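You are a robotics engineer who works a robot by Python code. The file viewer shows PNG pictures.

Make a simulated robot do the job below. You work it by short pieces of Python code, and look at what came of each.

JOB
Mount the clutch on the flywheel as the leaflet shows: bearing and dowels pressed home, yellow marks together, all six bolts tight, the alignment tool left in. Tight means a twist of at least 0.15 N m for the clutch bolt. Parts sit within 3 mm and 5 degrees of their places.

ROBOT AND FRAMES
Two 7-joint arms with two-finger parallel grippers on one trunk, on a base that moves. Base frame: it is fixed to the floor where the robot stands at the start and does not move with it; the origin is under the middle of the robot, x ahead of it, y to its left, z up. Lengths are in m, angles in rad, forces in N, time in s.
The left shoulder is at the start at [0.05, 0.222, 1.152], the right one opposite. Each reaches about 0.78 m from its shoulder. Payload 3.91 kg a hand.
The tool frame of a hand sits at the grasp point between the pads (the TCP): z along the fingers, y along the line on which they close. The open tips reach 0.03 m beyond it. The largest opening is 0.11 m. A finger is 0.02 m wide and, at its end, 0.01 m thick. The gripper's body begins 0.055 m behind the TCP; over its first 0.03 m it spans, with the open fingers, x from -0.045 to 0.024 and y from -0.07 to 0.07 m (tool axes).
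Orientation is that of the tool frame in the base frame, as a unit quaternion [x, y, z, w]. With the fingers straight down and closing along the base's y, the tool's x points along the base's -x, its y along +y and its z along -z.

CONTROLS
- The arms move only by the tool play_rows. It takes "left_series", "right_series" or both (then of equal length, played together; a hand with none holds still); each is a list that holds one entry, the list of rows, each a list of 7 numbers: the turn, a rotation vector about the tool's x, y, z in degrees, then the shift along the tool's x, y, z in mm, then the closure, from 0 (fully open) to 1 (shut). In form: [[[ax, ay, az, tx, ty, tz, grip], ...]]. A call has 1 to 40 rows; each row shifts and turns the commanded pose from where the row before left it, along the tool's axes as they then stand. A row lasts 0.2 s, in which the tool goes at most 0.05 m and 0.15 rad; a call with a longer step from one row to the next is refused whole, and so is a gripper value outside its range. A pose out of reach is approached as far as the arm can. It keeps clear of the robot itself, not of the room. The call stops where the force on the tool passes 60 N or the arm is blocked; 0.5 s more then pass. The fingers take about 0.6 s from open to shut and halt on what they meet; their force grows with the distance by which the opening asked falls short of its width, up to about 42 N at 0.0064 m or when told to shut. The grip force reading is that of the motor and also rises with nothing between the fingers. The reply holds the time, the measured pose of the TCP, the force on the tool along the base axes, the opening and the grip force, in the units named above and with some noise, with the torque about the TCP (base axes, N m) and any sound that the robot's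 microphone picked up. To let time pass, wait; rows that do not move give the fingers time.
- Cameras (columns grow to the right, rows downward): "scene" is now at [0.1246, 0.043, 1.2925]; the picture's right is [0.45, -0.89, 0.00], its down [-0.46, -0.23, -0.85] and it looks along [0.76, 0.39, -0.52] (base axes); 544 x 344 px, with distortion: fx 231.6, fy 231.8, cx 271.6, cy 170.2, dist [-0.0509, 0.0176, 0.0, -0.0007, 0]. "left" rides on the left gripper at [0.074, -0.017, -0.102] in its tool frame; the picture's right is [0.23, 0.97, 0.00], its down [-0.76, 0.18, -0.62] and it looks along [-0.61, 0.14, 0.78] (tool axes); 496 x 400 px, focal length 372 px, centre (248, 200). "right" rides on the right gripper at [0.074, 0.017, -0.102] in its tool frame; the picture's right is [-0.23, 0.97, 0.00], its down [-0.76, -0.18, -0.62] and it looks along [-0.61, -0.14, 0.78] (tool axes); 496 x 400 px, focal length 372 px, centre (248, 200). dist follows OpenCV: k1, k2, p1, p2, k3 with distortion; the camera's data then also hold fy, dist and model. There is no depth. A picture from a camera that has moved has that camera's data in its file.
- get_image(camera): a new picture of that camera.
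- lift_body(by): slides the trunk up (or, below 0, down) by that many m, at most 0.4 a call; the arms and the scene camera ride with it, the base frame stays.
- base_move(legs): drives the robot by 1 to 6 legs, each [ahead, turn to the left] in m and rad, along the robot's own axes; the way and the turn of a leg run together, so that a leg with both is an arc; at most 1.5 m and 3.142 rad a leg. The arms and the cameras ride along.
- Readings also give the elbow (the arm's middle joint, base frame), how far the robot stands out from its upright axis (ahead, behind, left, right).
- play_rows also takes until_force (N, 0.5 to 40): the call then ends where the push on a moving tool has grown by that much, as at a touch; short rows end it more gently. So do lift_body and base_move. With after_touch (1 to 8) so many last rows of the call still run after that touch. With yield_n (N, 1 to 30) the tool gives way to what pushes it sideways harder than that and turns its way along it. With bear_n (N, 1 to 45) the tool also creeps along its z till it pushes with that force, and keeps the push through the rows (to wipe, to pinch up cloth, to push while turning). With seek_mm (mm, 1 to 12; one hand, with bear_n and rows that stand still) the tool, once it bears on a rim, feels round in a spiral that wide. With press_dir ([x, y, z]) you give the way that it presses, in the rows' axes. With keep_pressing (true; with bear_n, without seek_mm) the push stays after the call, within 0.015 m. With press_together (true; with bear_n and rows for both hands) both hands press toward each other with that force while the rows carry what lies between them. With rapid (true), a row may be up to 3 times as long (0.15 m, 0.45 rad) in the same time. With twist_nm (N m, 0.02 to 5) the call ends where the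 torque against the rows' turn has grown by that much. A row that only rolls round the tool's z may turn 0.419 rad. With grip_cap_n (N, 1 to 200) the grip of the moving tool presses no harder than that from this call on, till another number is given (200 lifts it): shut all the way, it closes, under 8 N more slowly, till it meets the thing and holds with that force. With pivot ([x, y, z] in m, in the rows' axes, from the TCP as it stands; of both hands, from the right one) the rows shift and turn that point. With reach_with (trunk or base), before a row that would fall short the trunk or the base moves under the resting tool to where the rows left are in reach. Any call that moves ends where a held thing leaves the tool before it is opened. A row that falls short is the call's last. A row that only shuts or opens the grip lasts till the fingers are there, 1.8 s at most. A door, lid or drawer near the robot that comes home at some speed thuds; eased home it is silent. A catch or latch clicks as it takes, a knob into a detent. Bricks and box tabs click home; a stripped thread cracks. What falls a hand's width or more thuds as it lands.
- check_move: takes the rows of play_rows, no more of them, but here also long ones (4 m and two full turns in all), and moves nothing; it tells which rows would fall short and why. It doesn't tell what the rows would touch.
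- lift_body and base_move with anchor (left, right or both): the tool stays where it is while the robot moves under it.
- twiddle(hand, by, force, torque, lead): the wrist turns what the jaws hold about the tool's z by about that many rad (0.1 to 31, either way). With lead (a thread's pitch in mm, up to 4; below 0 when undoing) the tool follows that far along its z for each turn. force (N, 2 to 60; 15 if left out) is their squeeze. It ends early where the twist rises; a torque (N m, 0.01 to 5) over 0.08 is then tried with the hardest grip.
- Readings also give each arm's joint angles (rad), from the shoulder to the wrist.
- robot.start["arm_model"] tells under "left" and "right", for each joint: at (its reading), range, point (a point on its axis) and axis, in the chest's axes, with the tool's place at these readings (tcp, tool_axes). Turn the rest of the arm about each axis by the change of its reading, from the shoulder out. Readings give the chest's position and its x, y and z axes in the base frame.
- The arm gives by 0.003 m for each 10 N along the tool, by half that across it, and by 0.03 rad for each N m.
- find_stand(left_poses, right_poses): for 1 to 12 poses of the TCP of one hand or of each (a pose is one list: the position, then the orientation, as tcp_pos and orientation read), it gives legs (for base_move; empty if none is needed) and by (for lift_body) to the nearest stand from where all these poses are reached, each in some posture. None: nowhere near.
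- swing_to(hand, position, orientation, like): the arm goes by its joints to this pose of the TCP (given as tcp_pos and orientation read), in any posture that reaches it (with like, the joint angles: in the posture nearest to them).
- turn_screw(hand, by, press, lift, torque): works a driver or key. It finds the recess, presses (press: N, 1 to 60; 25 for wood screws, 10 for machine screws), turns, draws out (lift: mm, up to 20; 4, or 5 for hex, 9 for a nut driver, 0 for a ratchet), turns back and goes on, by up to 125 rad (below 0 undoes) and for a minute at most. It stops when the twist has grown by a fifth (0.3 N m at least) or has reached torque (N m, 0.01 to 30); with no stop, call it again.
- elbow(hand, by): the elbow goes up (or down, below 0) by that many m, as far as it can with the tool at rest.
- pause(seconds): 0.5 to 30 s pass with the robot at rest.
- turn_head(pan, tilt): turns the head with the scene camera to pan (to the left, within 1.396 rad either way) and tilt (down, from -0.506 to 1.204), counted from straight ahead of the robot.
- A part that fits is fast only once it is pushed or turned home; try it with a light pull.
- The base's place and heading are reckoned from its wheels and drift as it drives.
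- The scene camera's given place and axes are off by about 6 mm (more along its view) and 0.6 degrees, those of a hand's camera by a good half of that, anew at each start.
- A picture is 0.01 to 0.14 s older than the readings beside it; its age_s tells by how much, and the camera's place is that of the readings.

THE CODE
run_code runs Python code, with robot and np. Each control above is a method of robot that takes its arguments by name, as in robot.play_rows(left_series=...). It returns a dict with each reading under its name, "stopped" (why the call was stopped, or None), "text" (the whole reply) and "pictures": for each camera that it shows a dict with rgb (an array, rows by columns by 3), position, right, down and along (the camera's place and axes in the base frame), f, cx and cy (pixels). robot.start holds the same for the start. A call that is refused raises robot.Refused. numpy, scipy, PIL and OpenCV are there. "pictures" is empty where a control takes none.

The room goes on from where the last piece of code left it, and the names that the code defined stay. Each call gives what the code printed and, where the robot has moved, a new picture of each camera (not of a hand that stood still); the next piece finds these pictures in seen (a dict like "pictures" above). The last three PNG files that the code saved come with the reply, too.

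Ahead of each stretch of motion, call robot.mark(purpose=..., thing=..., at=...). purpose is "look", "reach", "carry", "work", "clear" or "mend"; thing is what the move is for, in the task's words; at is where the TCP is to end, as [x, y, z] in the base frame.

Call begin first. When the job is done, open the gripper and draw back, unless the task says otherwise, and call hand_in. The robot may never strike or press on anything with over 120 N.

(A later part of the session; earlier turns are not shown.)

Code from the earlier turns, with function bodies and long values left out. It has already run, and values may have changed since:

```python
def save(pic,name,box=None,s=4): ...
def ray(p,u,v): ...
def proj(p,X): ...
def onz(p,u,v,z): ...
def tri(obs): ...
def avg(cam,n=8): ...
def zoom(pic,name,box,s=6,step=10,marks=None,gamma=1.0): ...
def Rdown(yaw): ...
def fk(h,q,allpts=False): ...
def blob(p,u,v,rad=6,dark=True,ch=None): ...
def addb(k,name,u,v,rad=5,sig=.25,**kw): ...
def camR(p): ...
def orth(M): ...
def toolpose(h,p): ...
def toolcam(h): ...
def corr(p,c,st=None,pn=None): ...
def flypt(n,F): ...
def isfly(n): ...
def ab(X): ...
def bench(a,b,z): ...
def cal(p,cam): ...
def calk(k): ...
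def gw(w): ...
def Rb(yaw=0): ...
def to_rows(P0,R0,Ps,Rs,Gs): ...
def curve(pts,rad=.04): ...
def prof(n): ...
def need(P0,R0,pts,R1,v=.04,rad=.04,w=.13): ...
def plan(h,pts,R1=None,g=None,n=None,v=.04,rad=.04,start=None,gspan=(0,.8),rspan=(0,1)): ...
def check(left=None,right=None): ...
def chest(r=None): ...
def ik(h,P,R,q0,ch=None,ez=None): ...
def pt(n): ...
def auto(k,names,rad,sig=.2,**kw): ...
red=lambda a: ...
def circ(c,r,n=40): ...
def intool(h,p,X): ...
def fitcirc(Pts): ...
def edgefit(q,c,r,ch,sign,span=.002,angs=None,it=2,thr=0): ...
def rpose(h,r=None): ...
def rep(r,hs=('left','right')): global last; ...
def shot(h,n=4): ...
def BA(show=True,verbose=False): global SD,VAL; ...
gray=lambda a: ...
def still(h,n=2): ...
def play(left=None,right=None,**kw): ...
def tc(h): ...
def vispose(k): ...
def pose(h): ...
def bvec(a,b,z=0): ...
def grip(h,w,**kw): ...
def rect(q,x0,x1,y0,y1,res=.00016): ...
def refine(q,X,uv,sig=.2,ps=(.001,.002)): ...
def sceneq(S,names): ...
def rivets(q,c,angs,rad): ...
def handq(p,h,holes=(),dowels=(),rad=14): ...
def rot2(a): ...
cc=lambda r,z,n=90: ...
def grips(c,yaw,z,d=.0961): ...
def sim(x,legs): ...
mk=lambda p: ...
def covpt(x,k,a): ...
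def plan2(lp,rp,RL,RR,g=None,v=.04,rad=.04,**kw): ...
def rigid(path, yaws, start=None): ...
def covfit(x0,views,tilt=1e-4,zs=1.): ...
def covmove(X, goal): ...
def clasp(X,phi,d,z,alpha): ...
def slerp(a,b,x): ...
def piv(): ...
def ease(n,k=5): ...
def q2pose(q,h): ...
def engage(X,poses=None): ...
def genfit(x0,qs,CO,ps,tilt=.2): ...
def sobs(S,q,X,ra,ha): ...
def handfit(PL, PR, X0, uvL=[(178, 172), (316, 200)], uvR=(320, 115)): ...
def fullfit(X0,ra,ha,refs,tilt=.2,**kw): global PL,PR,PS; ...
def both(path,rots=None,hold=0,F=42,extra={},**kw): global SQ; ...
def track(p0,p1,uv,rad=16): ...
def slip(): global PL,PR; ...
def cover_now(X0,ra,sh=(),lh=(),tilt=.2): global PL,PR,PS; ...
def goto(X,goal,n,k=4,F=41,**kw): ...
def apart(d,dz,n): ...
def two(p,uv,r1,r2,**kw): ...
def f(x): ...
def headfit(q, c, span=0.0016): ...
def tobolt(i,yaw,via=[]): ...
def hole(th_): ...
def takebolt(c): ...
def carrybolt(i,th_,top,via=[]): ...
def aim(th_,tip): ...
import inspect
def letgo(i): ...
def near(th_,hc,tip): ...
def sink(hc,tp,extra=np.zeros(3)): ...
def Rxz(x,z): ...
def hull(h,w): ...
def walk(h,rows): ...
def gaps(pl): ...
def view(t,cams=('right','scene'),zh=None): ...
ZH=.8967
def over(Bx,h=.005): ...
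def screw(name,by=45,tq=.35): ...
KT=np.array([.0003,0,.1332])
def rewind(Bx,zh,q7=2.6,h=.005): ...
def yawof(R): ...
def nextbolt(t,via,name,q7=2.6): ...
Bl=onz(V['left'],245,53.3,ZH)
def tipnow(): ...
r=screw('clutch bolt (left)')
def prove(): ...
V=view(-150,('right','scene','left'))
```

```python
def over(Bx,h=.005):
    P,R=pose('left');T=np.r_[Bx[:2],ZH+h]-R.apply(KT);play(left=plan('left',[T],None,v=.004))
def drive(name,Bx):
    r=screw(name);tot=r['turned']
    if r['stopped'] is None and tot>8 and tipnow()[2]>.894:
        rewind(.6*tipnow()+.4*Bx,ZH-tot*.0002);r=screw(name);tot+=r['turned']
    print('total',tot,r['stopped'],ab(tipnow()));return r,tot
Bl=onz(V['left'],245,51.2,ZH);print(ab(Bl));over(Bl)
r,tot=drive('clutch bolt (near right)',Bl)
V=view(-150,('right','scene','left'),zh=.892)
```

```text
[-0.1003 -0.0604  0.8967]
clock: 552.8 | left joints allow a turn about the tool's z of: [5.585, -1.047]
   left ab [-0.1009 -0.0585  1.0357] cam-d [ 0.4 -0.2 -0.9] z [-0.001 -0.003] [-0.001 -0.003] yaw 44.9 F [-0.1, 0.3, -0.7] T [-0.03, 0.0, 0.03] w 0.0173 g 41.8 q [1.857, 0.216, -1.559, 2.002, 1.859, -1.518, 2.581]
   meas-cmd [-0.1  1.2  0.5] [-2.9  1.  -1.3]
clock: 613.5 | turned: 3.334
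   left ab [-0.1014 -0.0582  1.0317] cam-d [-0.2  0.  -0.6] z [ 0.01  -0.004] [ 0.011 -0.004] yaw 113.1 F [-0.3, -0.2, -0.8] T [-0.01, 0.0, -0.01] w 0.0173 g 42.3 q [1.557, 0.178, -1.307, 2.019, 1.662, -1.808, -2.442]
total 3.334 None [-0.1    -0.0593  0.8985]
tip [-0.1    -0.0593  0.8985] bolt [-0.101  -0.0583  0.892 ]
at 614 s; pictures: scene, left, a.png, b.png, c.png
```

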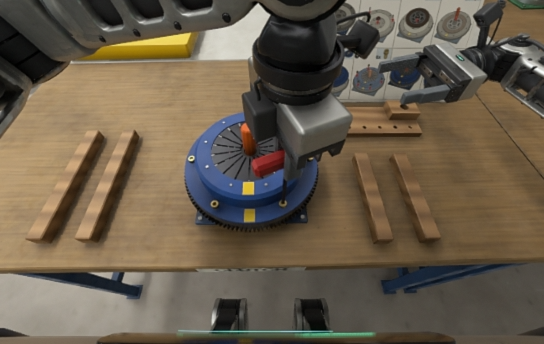

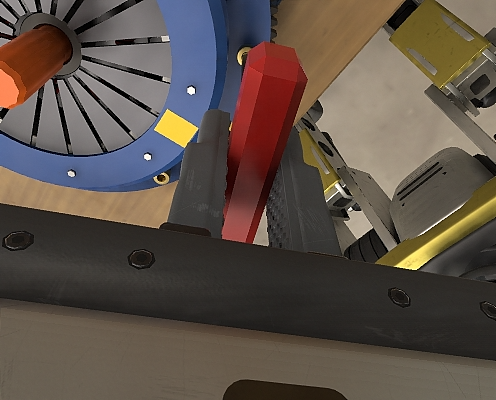

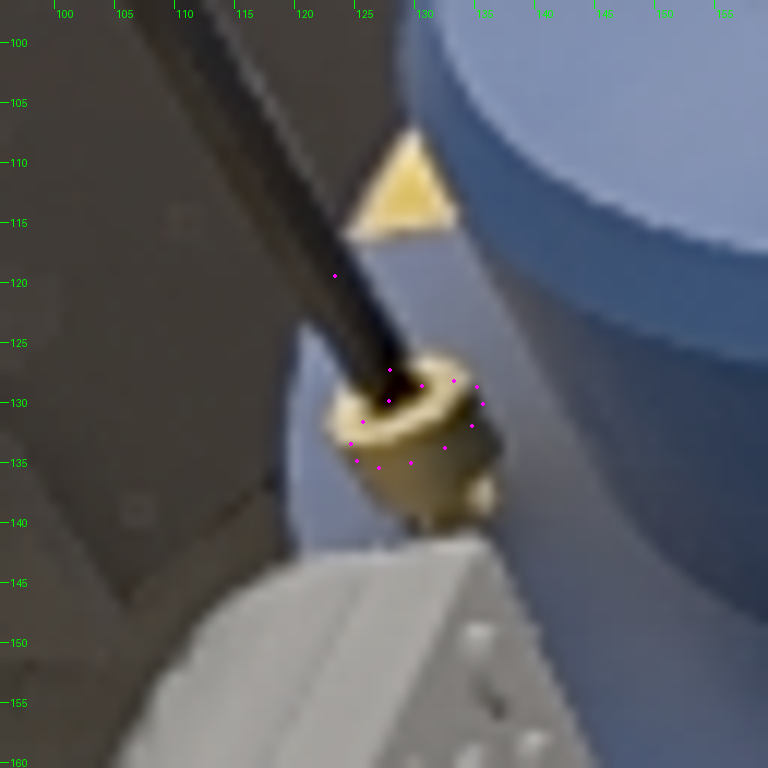

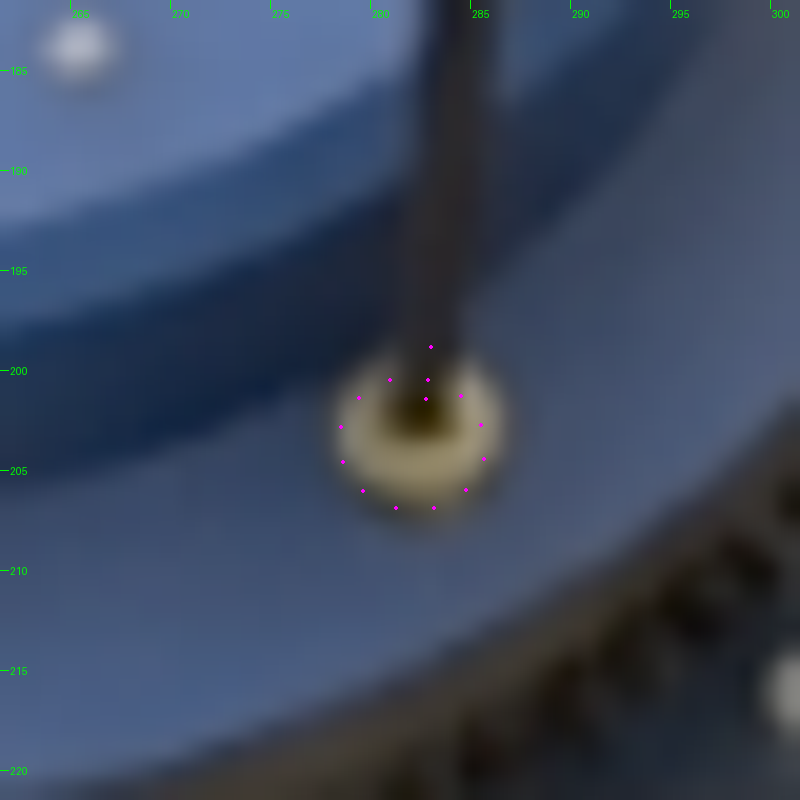

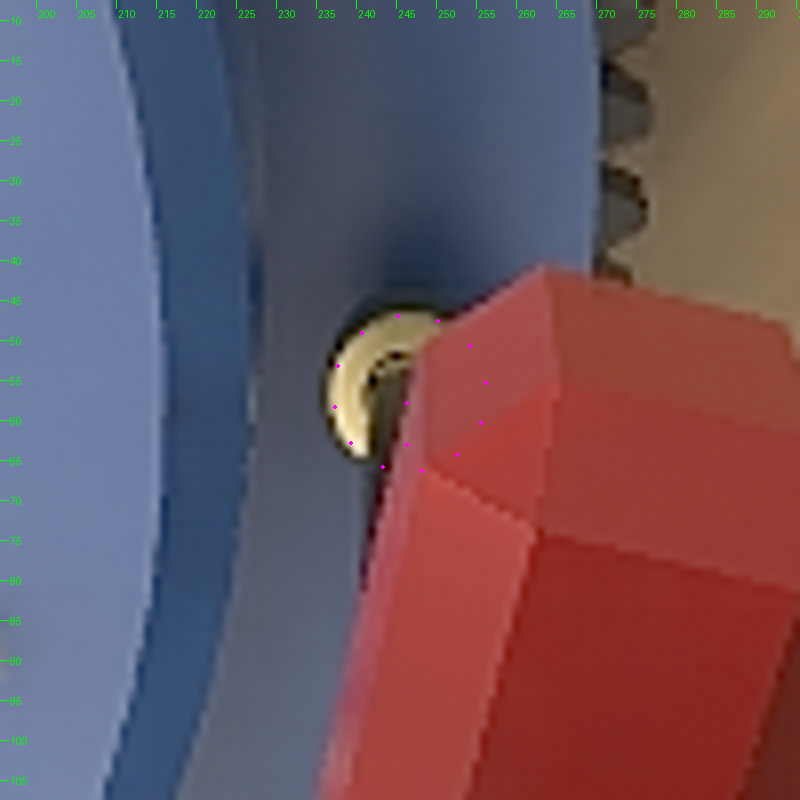

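```python
rewind(.6*tipnow()+.4*Bl,.8955)
V=view(-150,('right','scene','left'),zh=.8955)
import shutil;shutil.copy('c.png','d.png')
r=screw('clutch bolt (near right)');print(r['stopped'])
V=view(-150,('right','left'),zh=.892)
```

```text
clock: 617.7 | left joints allow a turn about the tool's z of: [5.585, -1.047]
   left ab [-0.0996 -0.0599  1.0341] cam-d [ 1.2  0.1 -0.4] z [ 0.002 -0.002] [ 0.003 -0.001] yaw 41.8 F [-0.1, 0.3, -0.7] T [-0.03, 0.0, -0.02] w 0.0173 g 41.8 q [2.061, 0.195, -1.74, 2.0, 1.99, -1.321, 2.457]
   meas-cmd [ 0.6 -0.1  0.4] [-2.3 -2.2 -4.1]
tip [-0.0996 -0.0604  0.9009] bolt [-0.101  -0.0583  0.8955]
clock: 679.9 | turned: 7.522
   left ab [-0.1008 -0.0584  1.0294] cam-d [ 0.3  0.5 -0.8] z [ 0.004 -0.002] [ 0.004 -0.003] yaw 116.3 F [-0.5, 0.9, -0.4] T [0.04, 0.01, 0.02] w 0.0173 g 42.2 q [1.59, 0.185, -1.346, 2.014, 1.682, -1.766, -2.395]
None
tip [-0.1002 -0.059   0.8962] bolt [-0.101  -0.0583  0.892 ]
at 680 s; pictures: scene, left, d.png, a.png, b.png
```

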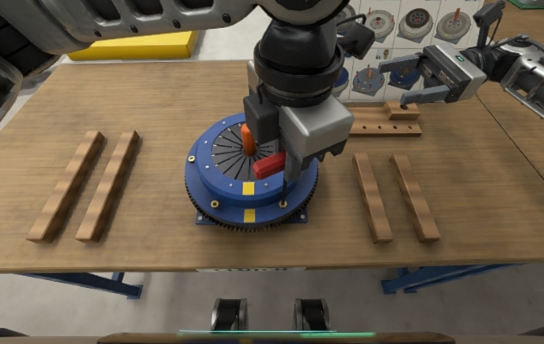

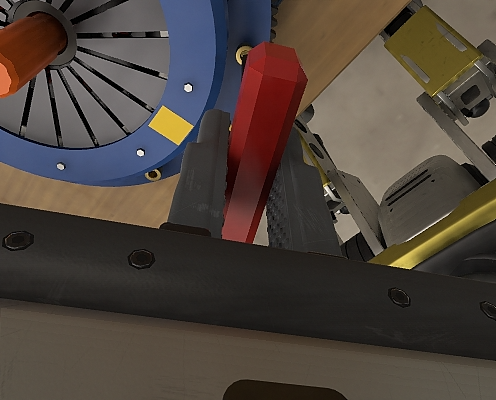

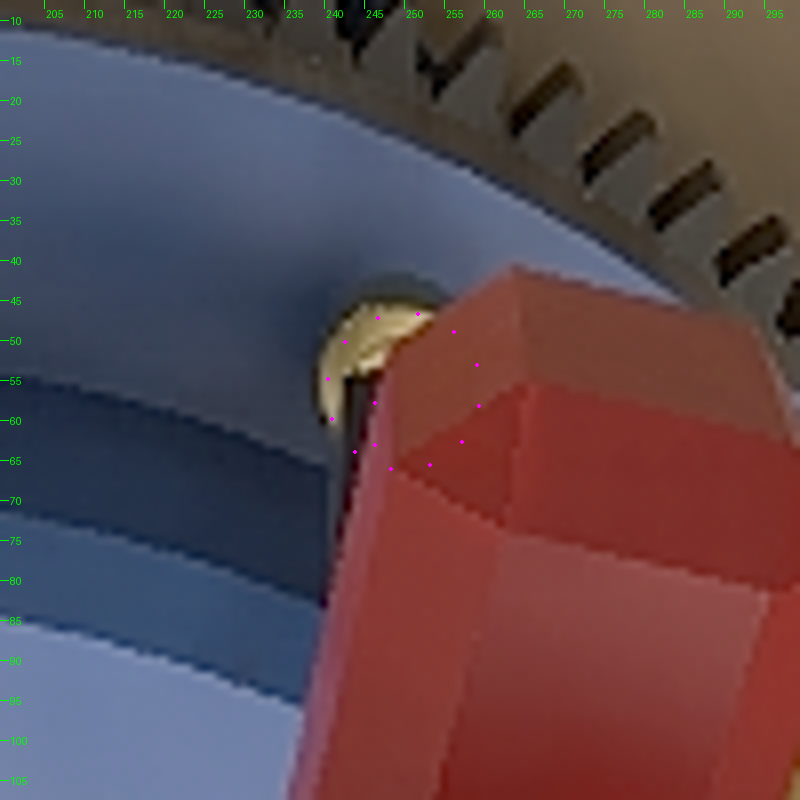

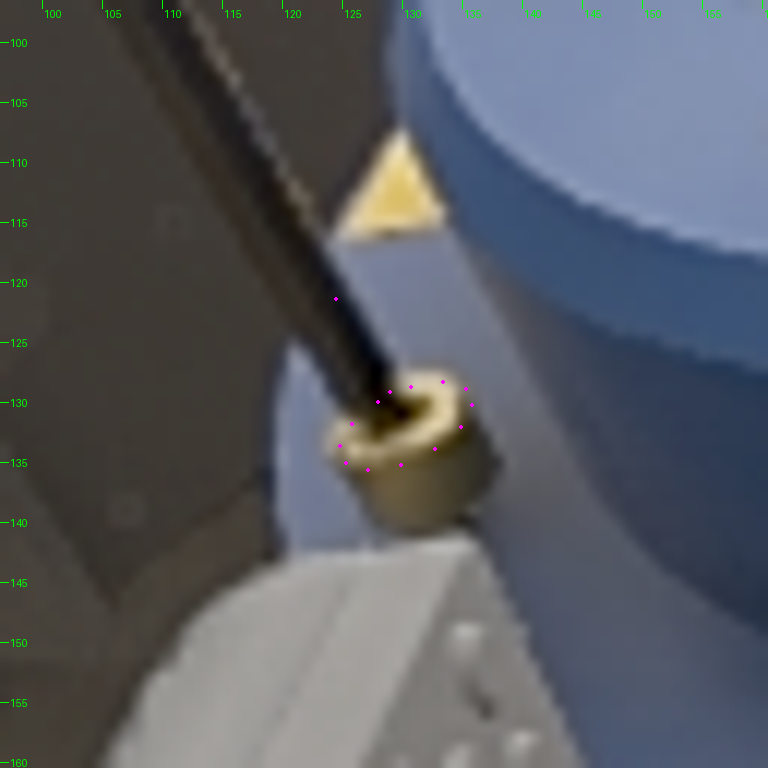

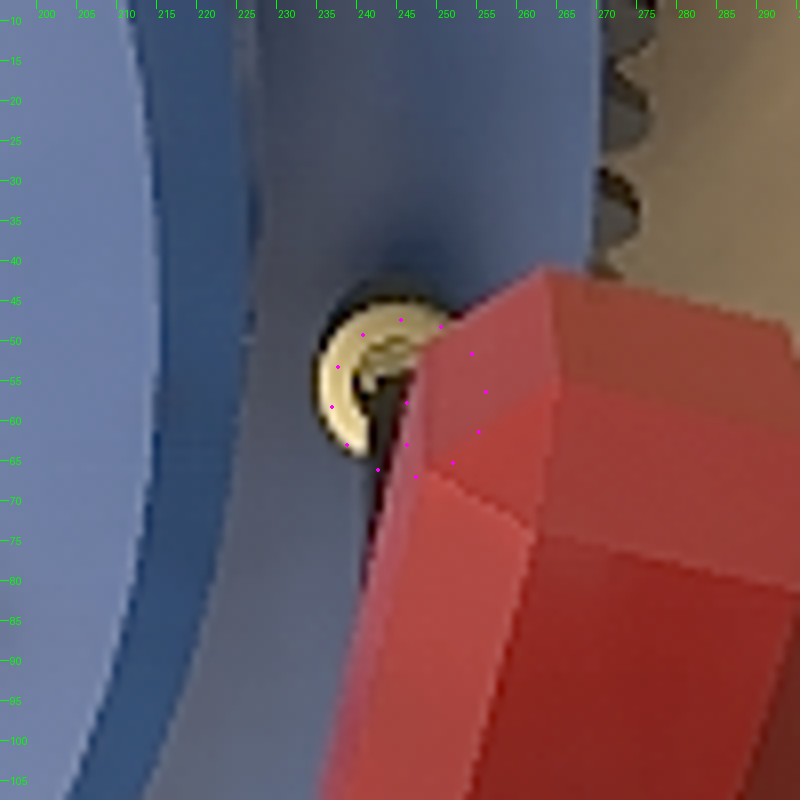

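```python
from scipy.ndimage import map_coordinates
KT=np.array([.0003,-.0004,.1332])
def seehead(zh,name='c.png'):
    p=shot('left',6);q=cal(p,'left');a=q['rgb'].astype(float);Y=a[...,1]-.6*a[...,2];P,R=pose('left');t=P+R.apply(KT);t=t+R.apply([0,0,t[2]-zh])
    an=np.radians(np.arange(-125,15,7));D=R.apply(np.c_[np.cos(an),np.sin(an),0*an]);best=(-1e9,)
    for x in np.arange(-.004,.0041,.0002):
        for y in np.arange(-.004,.0041,.0002):
            c=t+R.apply([x,y,0]);uv=proj(q,np.r_[c+D*.0054,c+D*.0073]);v=map_coordinates(Y,[uv[:,1],uv[:,0]],order=1);sc=np.tanh((v[:len(an)]-v[len(an):])/50).mean()
            if sc>best[0]:best=(sc,x,y,c)
    sc,x,y,c=best;print('head off tip (tool) %.1f %.1f'%(x*1e3,y*1e3),'score %.2f'%sc,ab(c),'height %.4f'%(tipnow()[2]-zh))
    zoom(p,name,(220,28,272,80),15,step=5,gamma=.7,marks=proj(q,np.r_[circ(c,.0063,16),circ(tipnow(),.0032,12)]));return c,np.hypot(x,y),sc
def centre(zh,tol=.0011):
    c,d,sc=seehead(zh);assert sc>.4 and d<.0039
    if d>tol:
        P,R=pose('left');T=np.r_[c[:2],zh+.0045]-R.apply(KT);play(left=to_rows(P,R,[T],[R],[1]));c,d,sc=seehead(zh)
    return c
c,d,sc=seehead(.8932,'a.png')
rewind(c,.8932,q7=2.45)
c=centre(.8932)
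```

```text
head off tip (tool) -0.2 -0.6 score 0.90 [-0.0994 -0.0584  0.8932] height 0.0030
clock: 683.9 | left joints allow a turn about the tool's z of: [5.411, -1.222]
   left ab [-0.0992 -0.0597  1.0315] cam-d [-0.4 -0.6 -0.4] z [-0.002  0.   ] [-0.004  0.001] yaw 33.6 F [-0.6, -0.4, -0.7] T [0.0, -0.01, 0.0] w 0.0173 g 41.5 q [1.983, 0.206, -1.682, 2.0, 1.936, -1.389, 2.344]
   meas-cmd [ 0.2 -1.3  0.1] [ 0.3  1.9 -4.6]
head off tip (tool) 0.6 0.8 score 0.83 [-0.1004 -0.0598  0.8932] height 0.0051
at 684 s; pictures: scene, left, a.png, c.png
```

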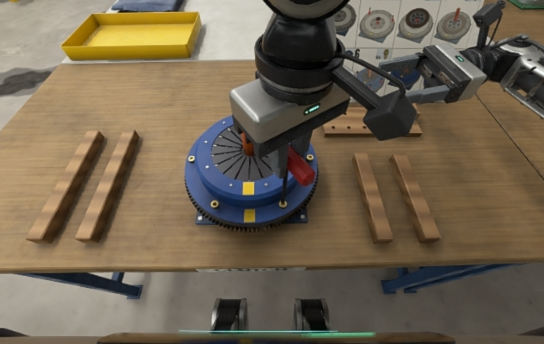

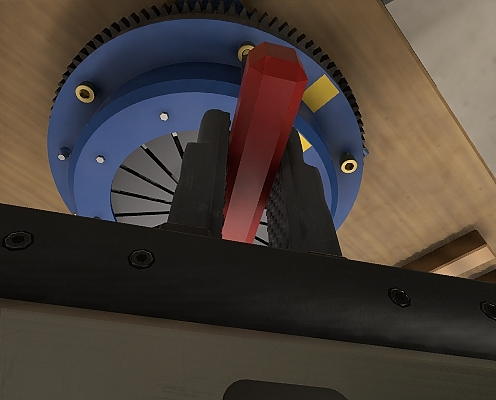

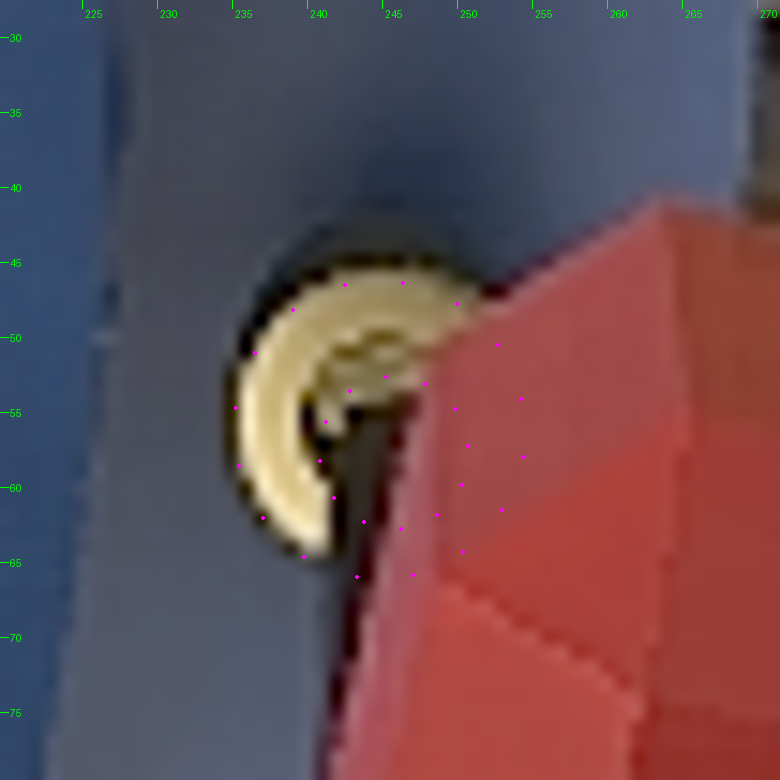

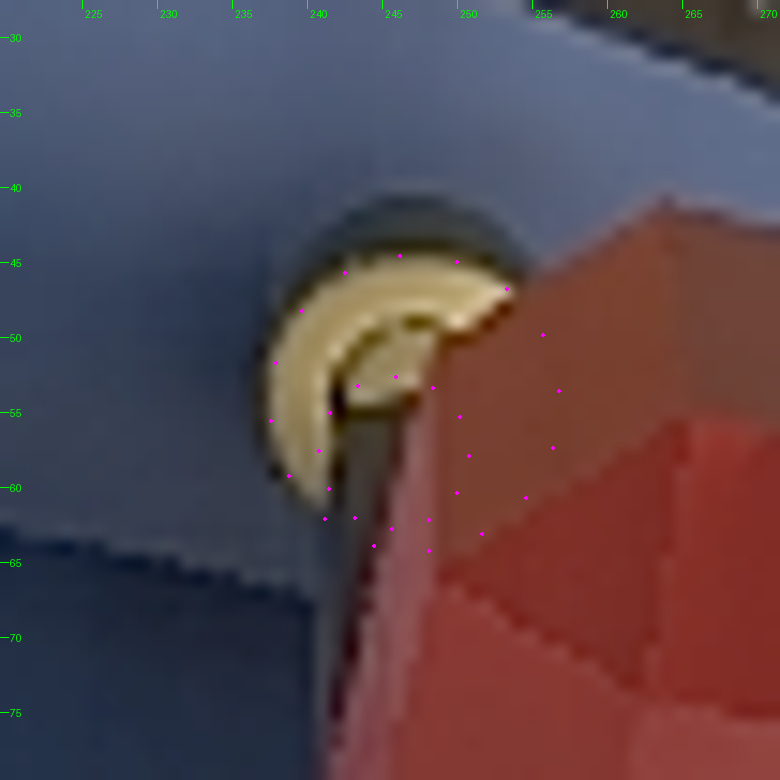

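```python
KT=np.array([-.0002,-.0003,.1332])
r=screw('clutch bolt (near right)');print(r['stopped'])
V=view(-150,('right','left'),zh=.892)
```

```text
clock: 744.4 | turned: 6.318 | stopped: the twist has grown
   left ab [-0.1001 -0.0582  1.022 ] cam-d [-0.2  0.8 -0. ] z [0.004 0.006] [0.004 0.005] yaw -173.6 F [0.4, 0.3, -0.2] T [-0.01, 0.0, -0.06] w 0.0173 g 42.0 q [1.616, 0.192, -1.396, 2.012, 1.686, -1.721, -1.178]
the twist has grown
tip [-0.0995 -0.0572  0.8888] bolt [-0.101  -0.0583  0.892 ]
at 744 s; pictures: scene, left, a.png, b.png
```

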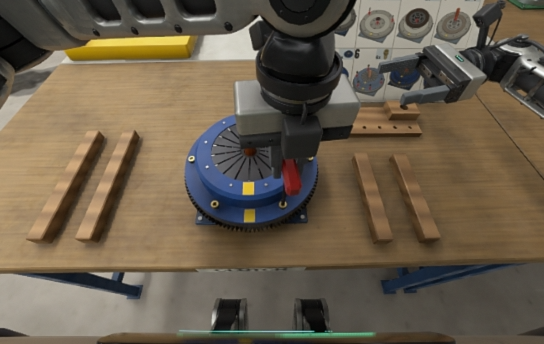

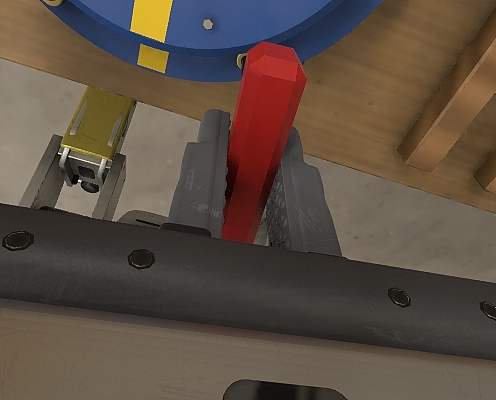

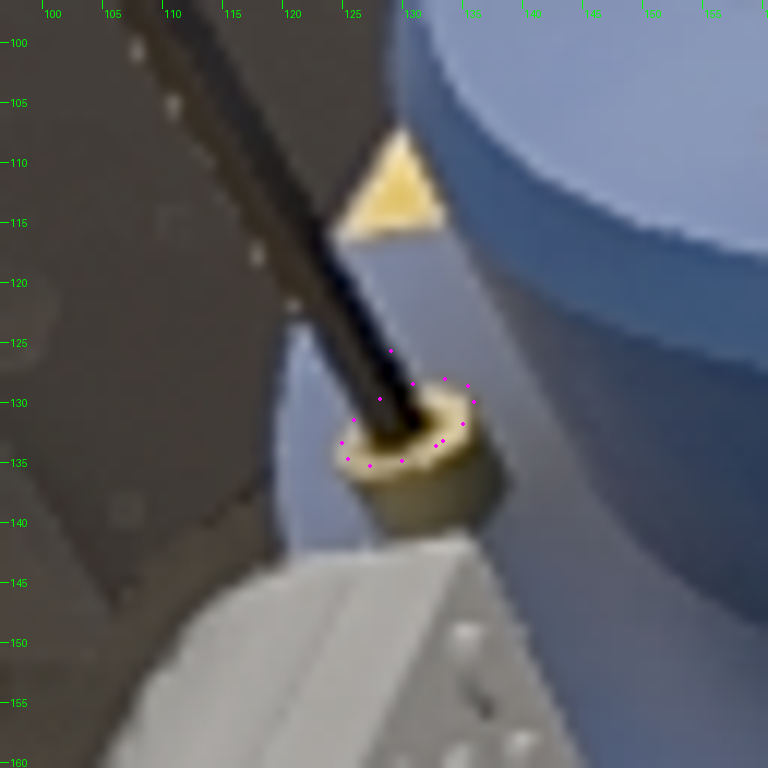

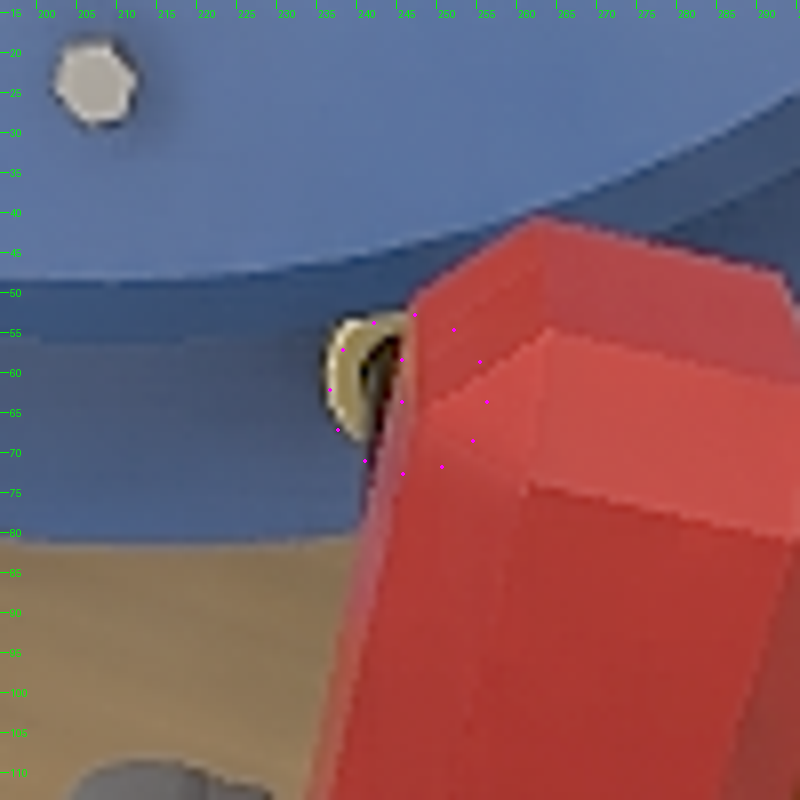

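```python
src=inspect.getsource(nextbolt).replace('ZH+.0105','ZH+.0075');exec(src)
assert prove()
nextbolt(30,[(-.028,.048)],'clutch bolt (far left)',q7=2.5)
c,d,sc=seehead(ZH);V=view(30,('right',))
```

```text
clock: 747.2 | left joints allow a turn about the tool's z of: [1.571, -5.061] | stopped in row 12 (left hand): the torque grew by the amount asked; the commanded pose is now the measured one
   left ab [-0.0995 -0.0587  1.0223] cam-d [-0.1  0.4  0.6] z [0.    0.004] [0.001 0.004] yaw 174.7 F [0.4, -0.5, 0.3] T [-0.05, 0.0, 0.15] w 0.0173 g 41.5 q [1.604, 0.19, -1.388, 2.011, 1.681, -1.731, -1.386]
ik [ 1.6516  0.446  -1.4416  1.4602  1.626  -1.7416  1.0418] 8.145006867349712e-09 roll 264.8515165548986
every row is in reach
clock: 755.5 | left joints allow a turn about the tool's z of: [5.411, -0.873]
   left ab [0.101  0.0582 1.0363] cam-d [ 0.3 -0.1 -0.8] z [0.004 0.   ] [0.002 0.   ] yaw 79.3 F [-1.0, 0.5, -0.9] T [0.0, -0.01, 0.0] w 0.0173 g 41.8 q [1.883, 0.438, -1.78, 1.461, 1.859, -1.527, 2.389]
   meas-cmd [-0.  -0.1 -1.1] [ 0.3 -3.7 -3.6]
head off tip (tool) -0.2 0.2 score 0.96 [0.1017 0.0585 0.8967] height 0.0064
tip [0.1018 0.0583 0.9031] bolt [0.101  0.0583 0.8967]
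at 756 s; pictures: scene, left, c.png, a.png
```

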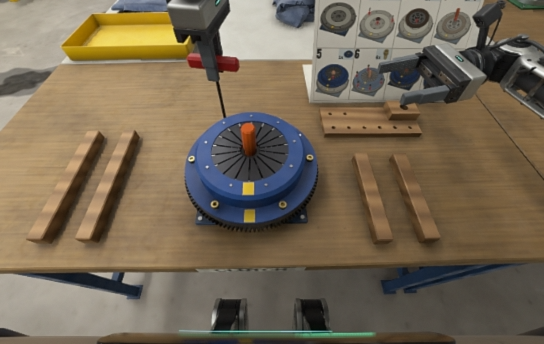

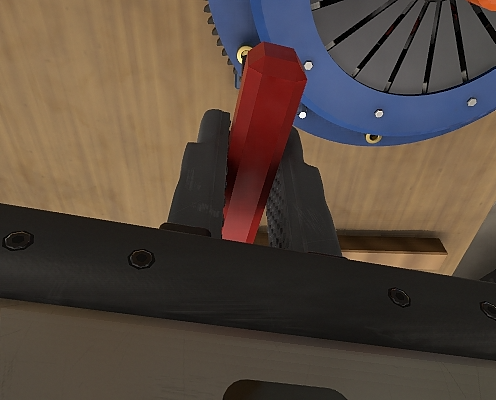

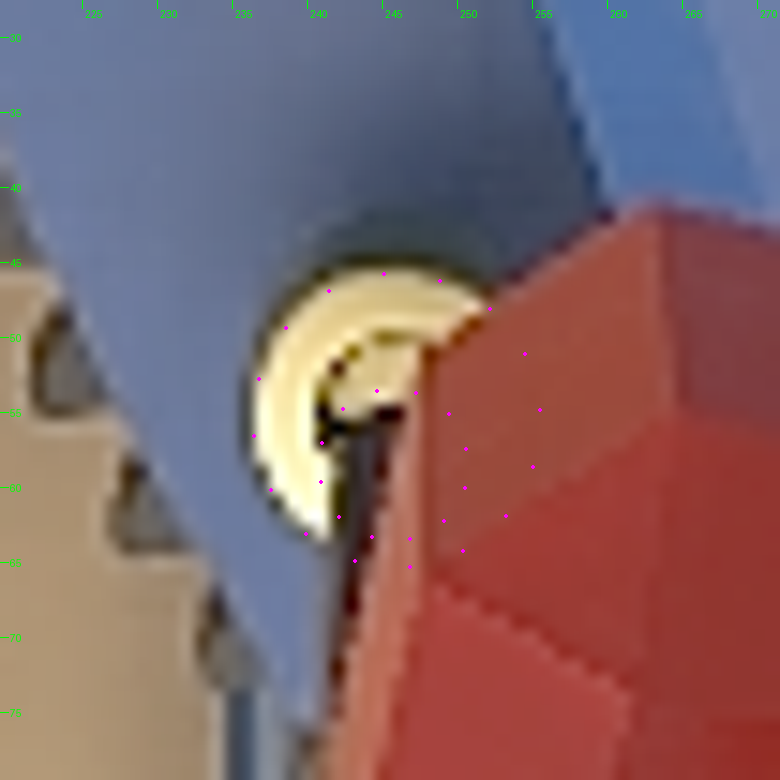

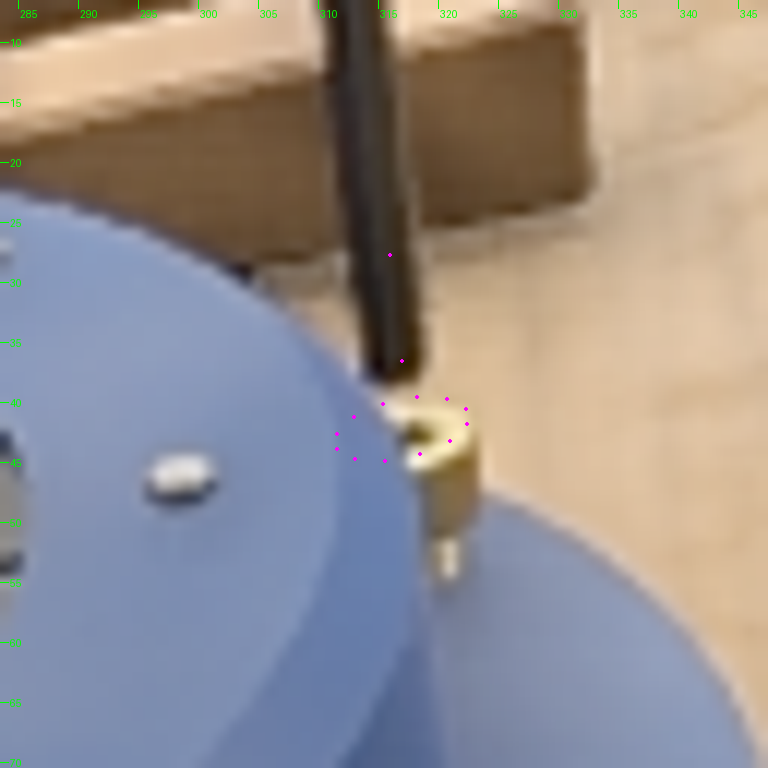

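```python
KT=np.array([-.0002,0,.1332])
def again():
    zh=float(np.clip(tipnow()[2]-.003,.892,ZH));c,d,sc=seehead(zh,'b.png')
    rewind(c if sc>.7 and d<.002 else tipnow(),zh,q7=2.5);centre(zh,.0014)
def drive(name,n=2):
    for k in range(n):
        if k: again()
        r=screw(name)
        if r['stopped'] is not None or not .8935<tipnow()[2]<.902 or r['turned']<2: break
    print(r['stopped'],ab(tipnow()));return r
r=drive('clutch bolt (far left)')
V=view(30,('right','left'),zh=.892)
```

```text
clock: 816.1 | turned: 14.94
   left ab [0.1014 0.0586 1.0304] cam-d [ 0.   0.7 -0.2] z [0.013 0.006] [0.012 0.005] yaw 172.5 F [0.5, -0.9, -0.8] T [-0.02, 0.01, 0.0] w 0.0173 g 41.2 q [1.548, 0.438, -1.316, 1.48, 1.513, -1.806, -2.224]
head off tip (tool) 0.0 0.0 score 0.91 [0.1031 0.0589 0.8942] height 0.0030
clock: 819.9 | left joints allow a turn about the tool's z of: [5.411, -0.524]
   left ab [0.104  0.0589 1.0314] cam-d [ 0.4  0.  -0.3] z [-0.001 -0.005] [-0.001 -0.005] yaw 82.9 F [-0.5, 0.0, -0.2] T [-0.01, -0.01, -0.02] w 0.0173 g 41.7 q [1.571, 0.438, -1.353, 1.456, 1.55, -1.785, 2.48]
   meas-cmd [ 1. -0. -1.] [-4.6  1.2 -5.3]
head off tip (tool) 0.0 0.8 score 0.93 [0.1029 0.0586 0.8942] height 0.0040
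clock: 868.4 | turned: 7.784 | stopped: the twist has grown
   left ab [0.1006 0.0591 1.0217] cam-d [-0.2  0.4 -0.3] z [0.001 0.004] [-0.001  0.004] yaw -80.2 F [-0.1, -0.4, 0.1] T [0.0, 0.0, 0.03] w 0.0173 g 41.5 q [1.545, 0.44, -1.34, 1.473, 1.522, -1.791, -0.358]
the twist has grown [0.1009 0.0593 0.8885]
tip [0.1009 0.0593 0.8885] bolt [0.101  0.0583 0.892 ]
at 868 s; pictures: scene, left, c.png, a.png, b.png
```

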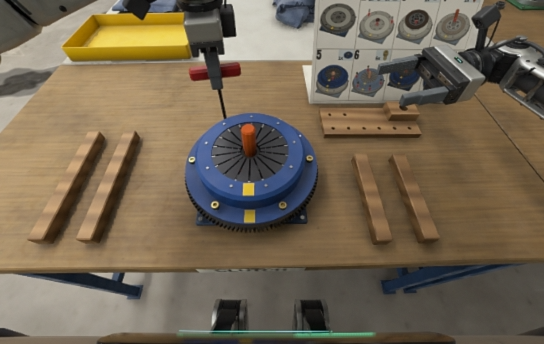

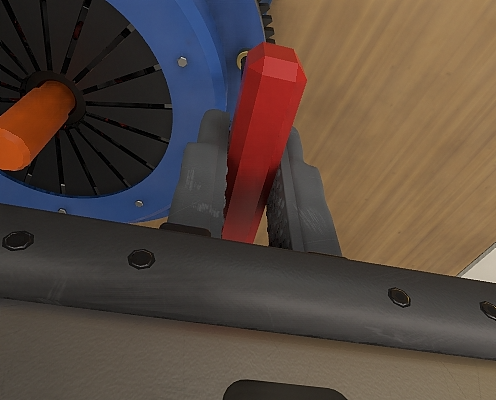

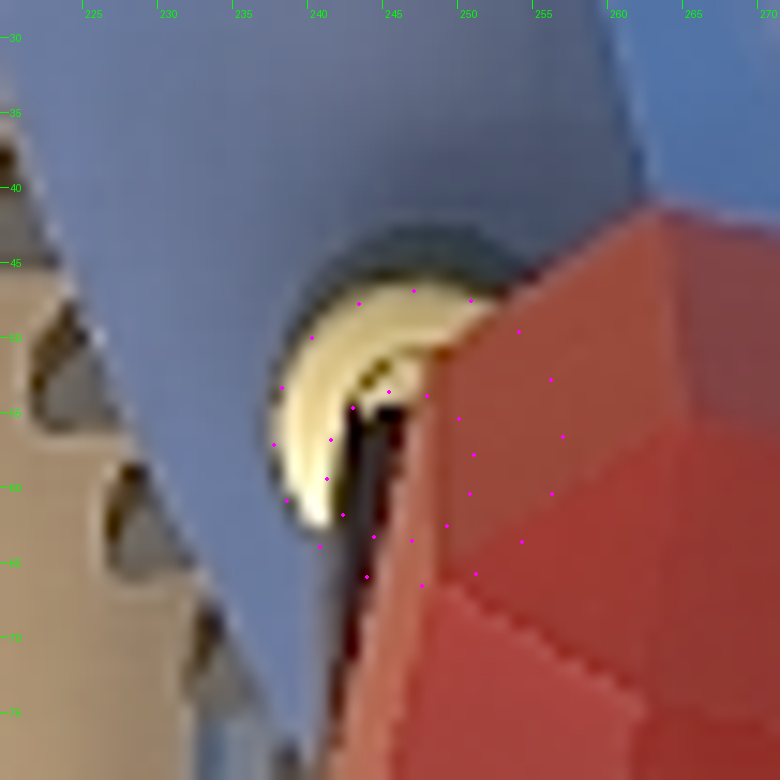

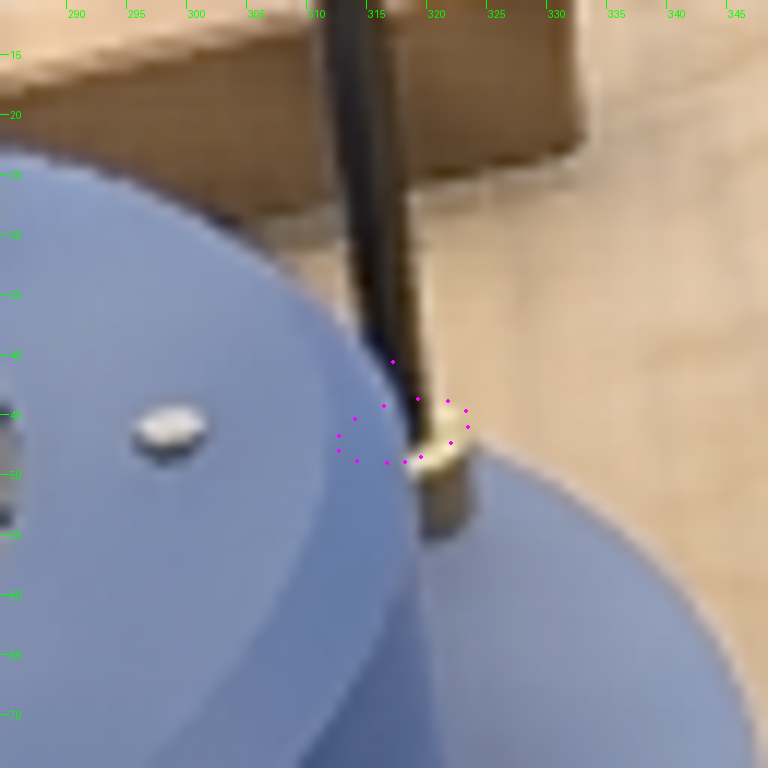

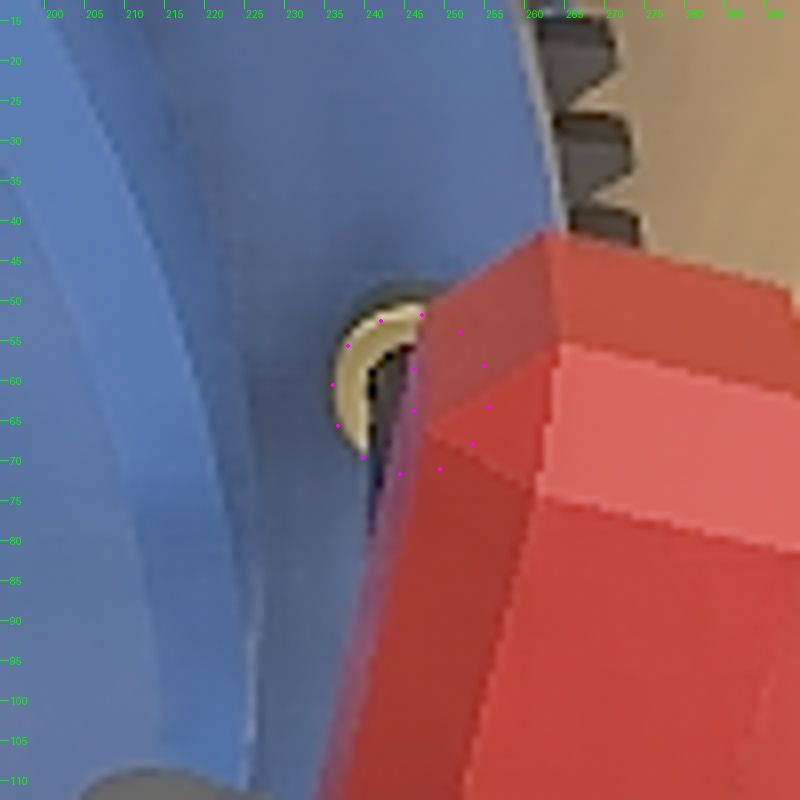

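```python
assert prove()
nextbolt(150,[],'clutch bolt (near left)',q7=2.5)
c,d,sc=seehead(ZH);V=view(150,('scene',))
```

```text
clock: 870.5 | left joints allow a turn about the tool's z of: [2.443, -3.491] | stopped in row 9 (left hand): the torque grew by the amount asked; the commanded pose is now the measured one
   left ab [0.1028 0.0592 1.0225] cam-d [-0.   0.4 -0.5] z [-0.005  0.003] [-0.004  0.001] yaw -88.5 F [-0.6, -0.8, 0.0] T [0.03, -0.03, 0.12] w 0.0173 g 41.8 q [1.541, 0.438, -1.337, 1.464, 1.522, -1.792, -0.51]
ik [ 1.5031  0.5965 -1.2082  2.2873  1.7455 -1.8513  1.7234] 7.957160078094462e-08 roll 133.01363191682017
every row is in reach
clock: 875.4 | left joints allow a turn about the tool's z of: [5.411, -1.222]
   left ab [-0.1001  0.0604  1.0373] cam-d [ 0.5 -0.4 -1.4] z [-0.003 -0.003] [-0.003 -0.003] yaw 44.4 F [-0.2, 1.1, -0.7] T [-0.02, 0.0, -0.03] w 0.0173 g 41.1 q [1.813, 0.66, -1.517, 2.29, 1.852, -1.593, 2.431]
   meas-cmd [ 0.9  2.  -0.1] [-2.6  3.  -2.9]
head off tip (tool) 1.8 -1.4 score 0.92 [-0.1008  0.058   0.8967] height 0.0074
tip [-0.1004  0.0603  0.9041] bolt [-0.101   0.0583  0.8967]
at 875 s; pictures: scene, left, c.png, a.png
```

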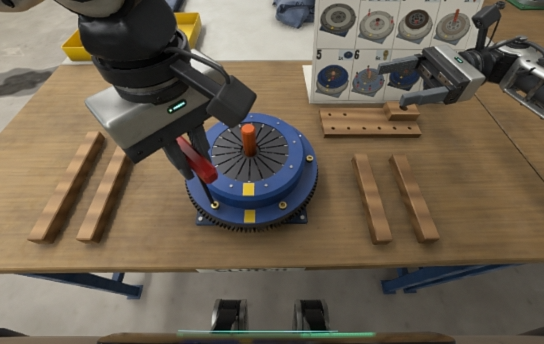

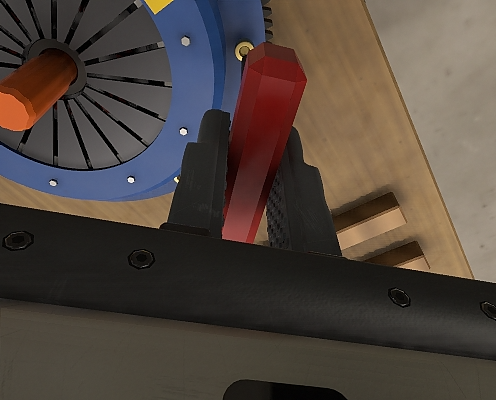

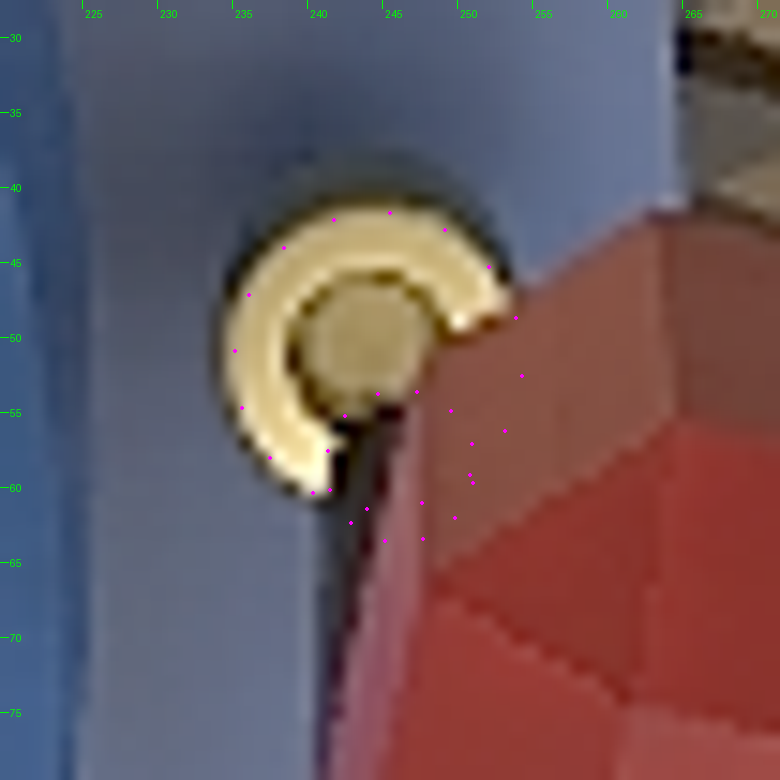

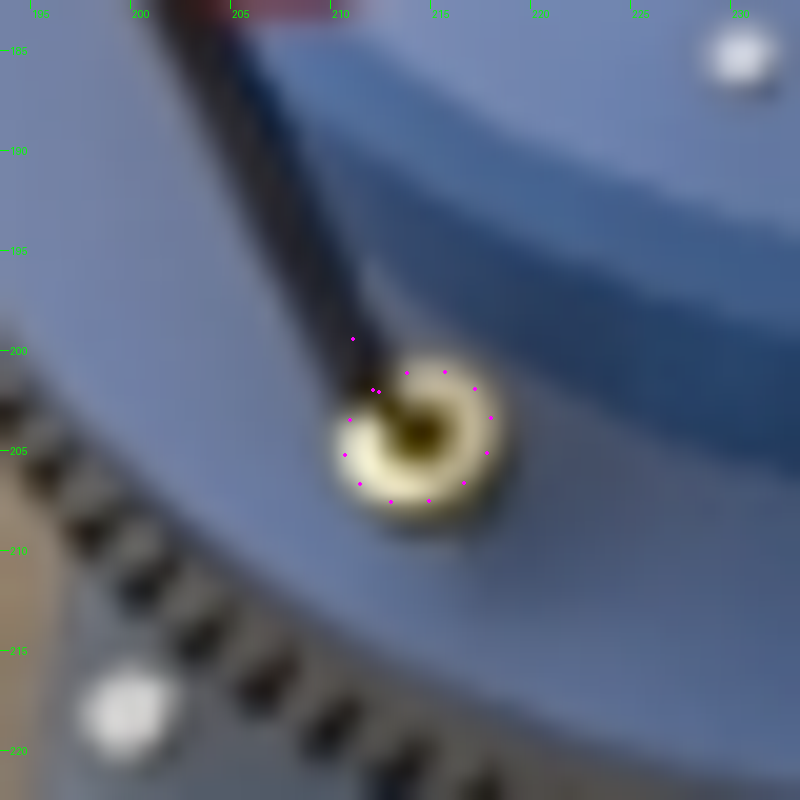

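```python
KT=np.array([-.0003,-.0003,.1332])
centre(ZH)
r=drive('clutch bolt (near left)')
V=view(150,('scene','left'),zh=.892)
```

```text
head off tip (tool) 2.0 -1.0 score 0.93 [-0.1009  0.058   0.8967] height 0.0074
clock: 876.0 | left joints allow a turn about the tool's z of: [5.411, -0.524]
   left ab [-0.1002  0.0581  1.033 ] cam-d [ 0.1  0.4 -0.6] z [-0.001 -0.003] [-0.001 -0.003] yaw 44.3 F [-0.5, -0.3, -1.0] T [-0.03, 0.0, 0.01] w 0.0173 g 42.3 q [1.806, 0.649, -1.522, 2.29, 1.841, -1.588, 2.438]
   meas-cmd [ 1.5  1.9 -1.5] [-3.1  0.8 -4.6]
head off tip (tool) 0.4 0.4 score 0.89 [-0.1006  0.0578  0.8967] height 0.0031
clock: 938.7 | left_mean force: [-0.04, -0.04, 3.08] | turned: 0.0 | stopped: the bit has found no recess
   left ab [-0.0966  0.0597  1.0313] cam-d [-0.6 -0.3 -0.9] z [-0.025  0.022] [-0.024  0.022] yaw -46.7 F [-0.3, 0.0, 0.6] T [-0.07, 0.01, 0.02] w 0.0173 g 42.1 q [1.644, 0.62, -1.375, 2.26, 1.791, -1.74, 0.867]
the bit has found no recess [-0.0992  0.063   0.8982]
tip [-0.0992  0.063   0.8982] bolt [-0.101   0.0583  0.892 ]
at 939 s; pictures: scene, left, c.png, a.png, b.png
```

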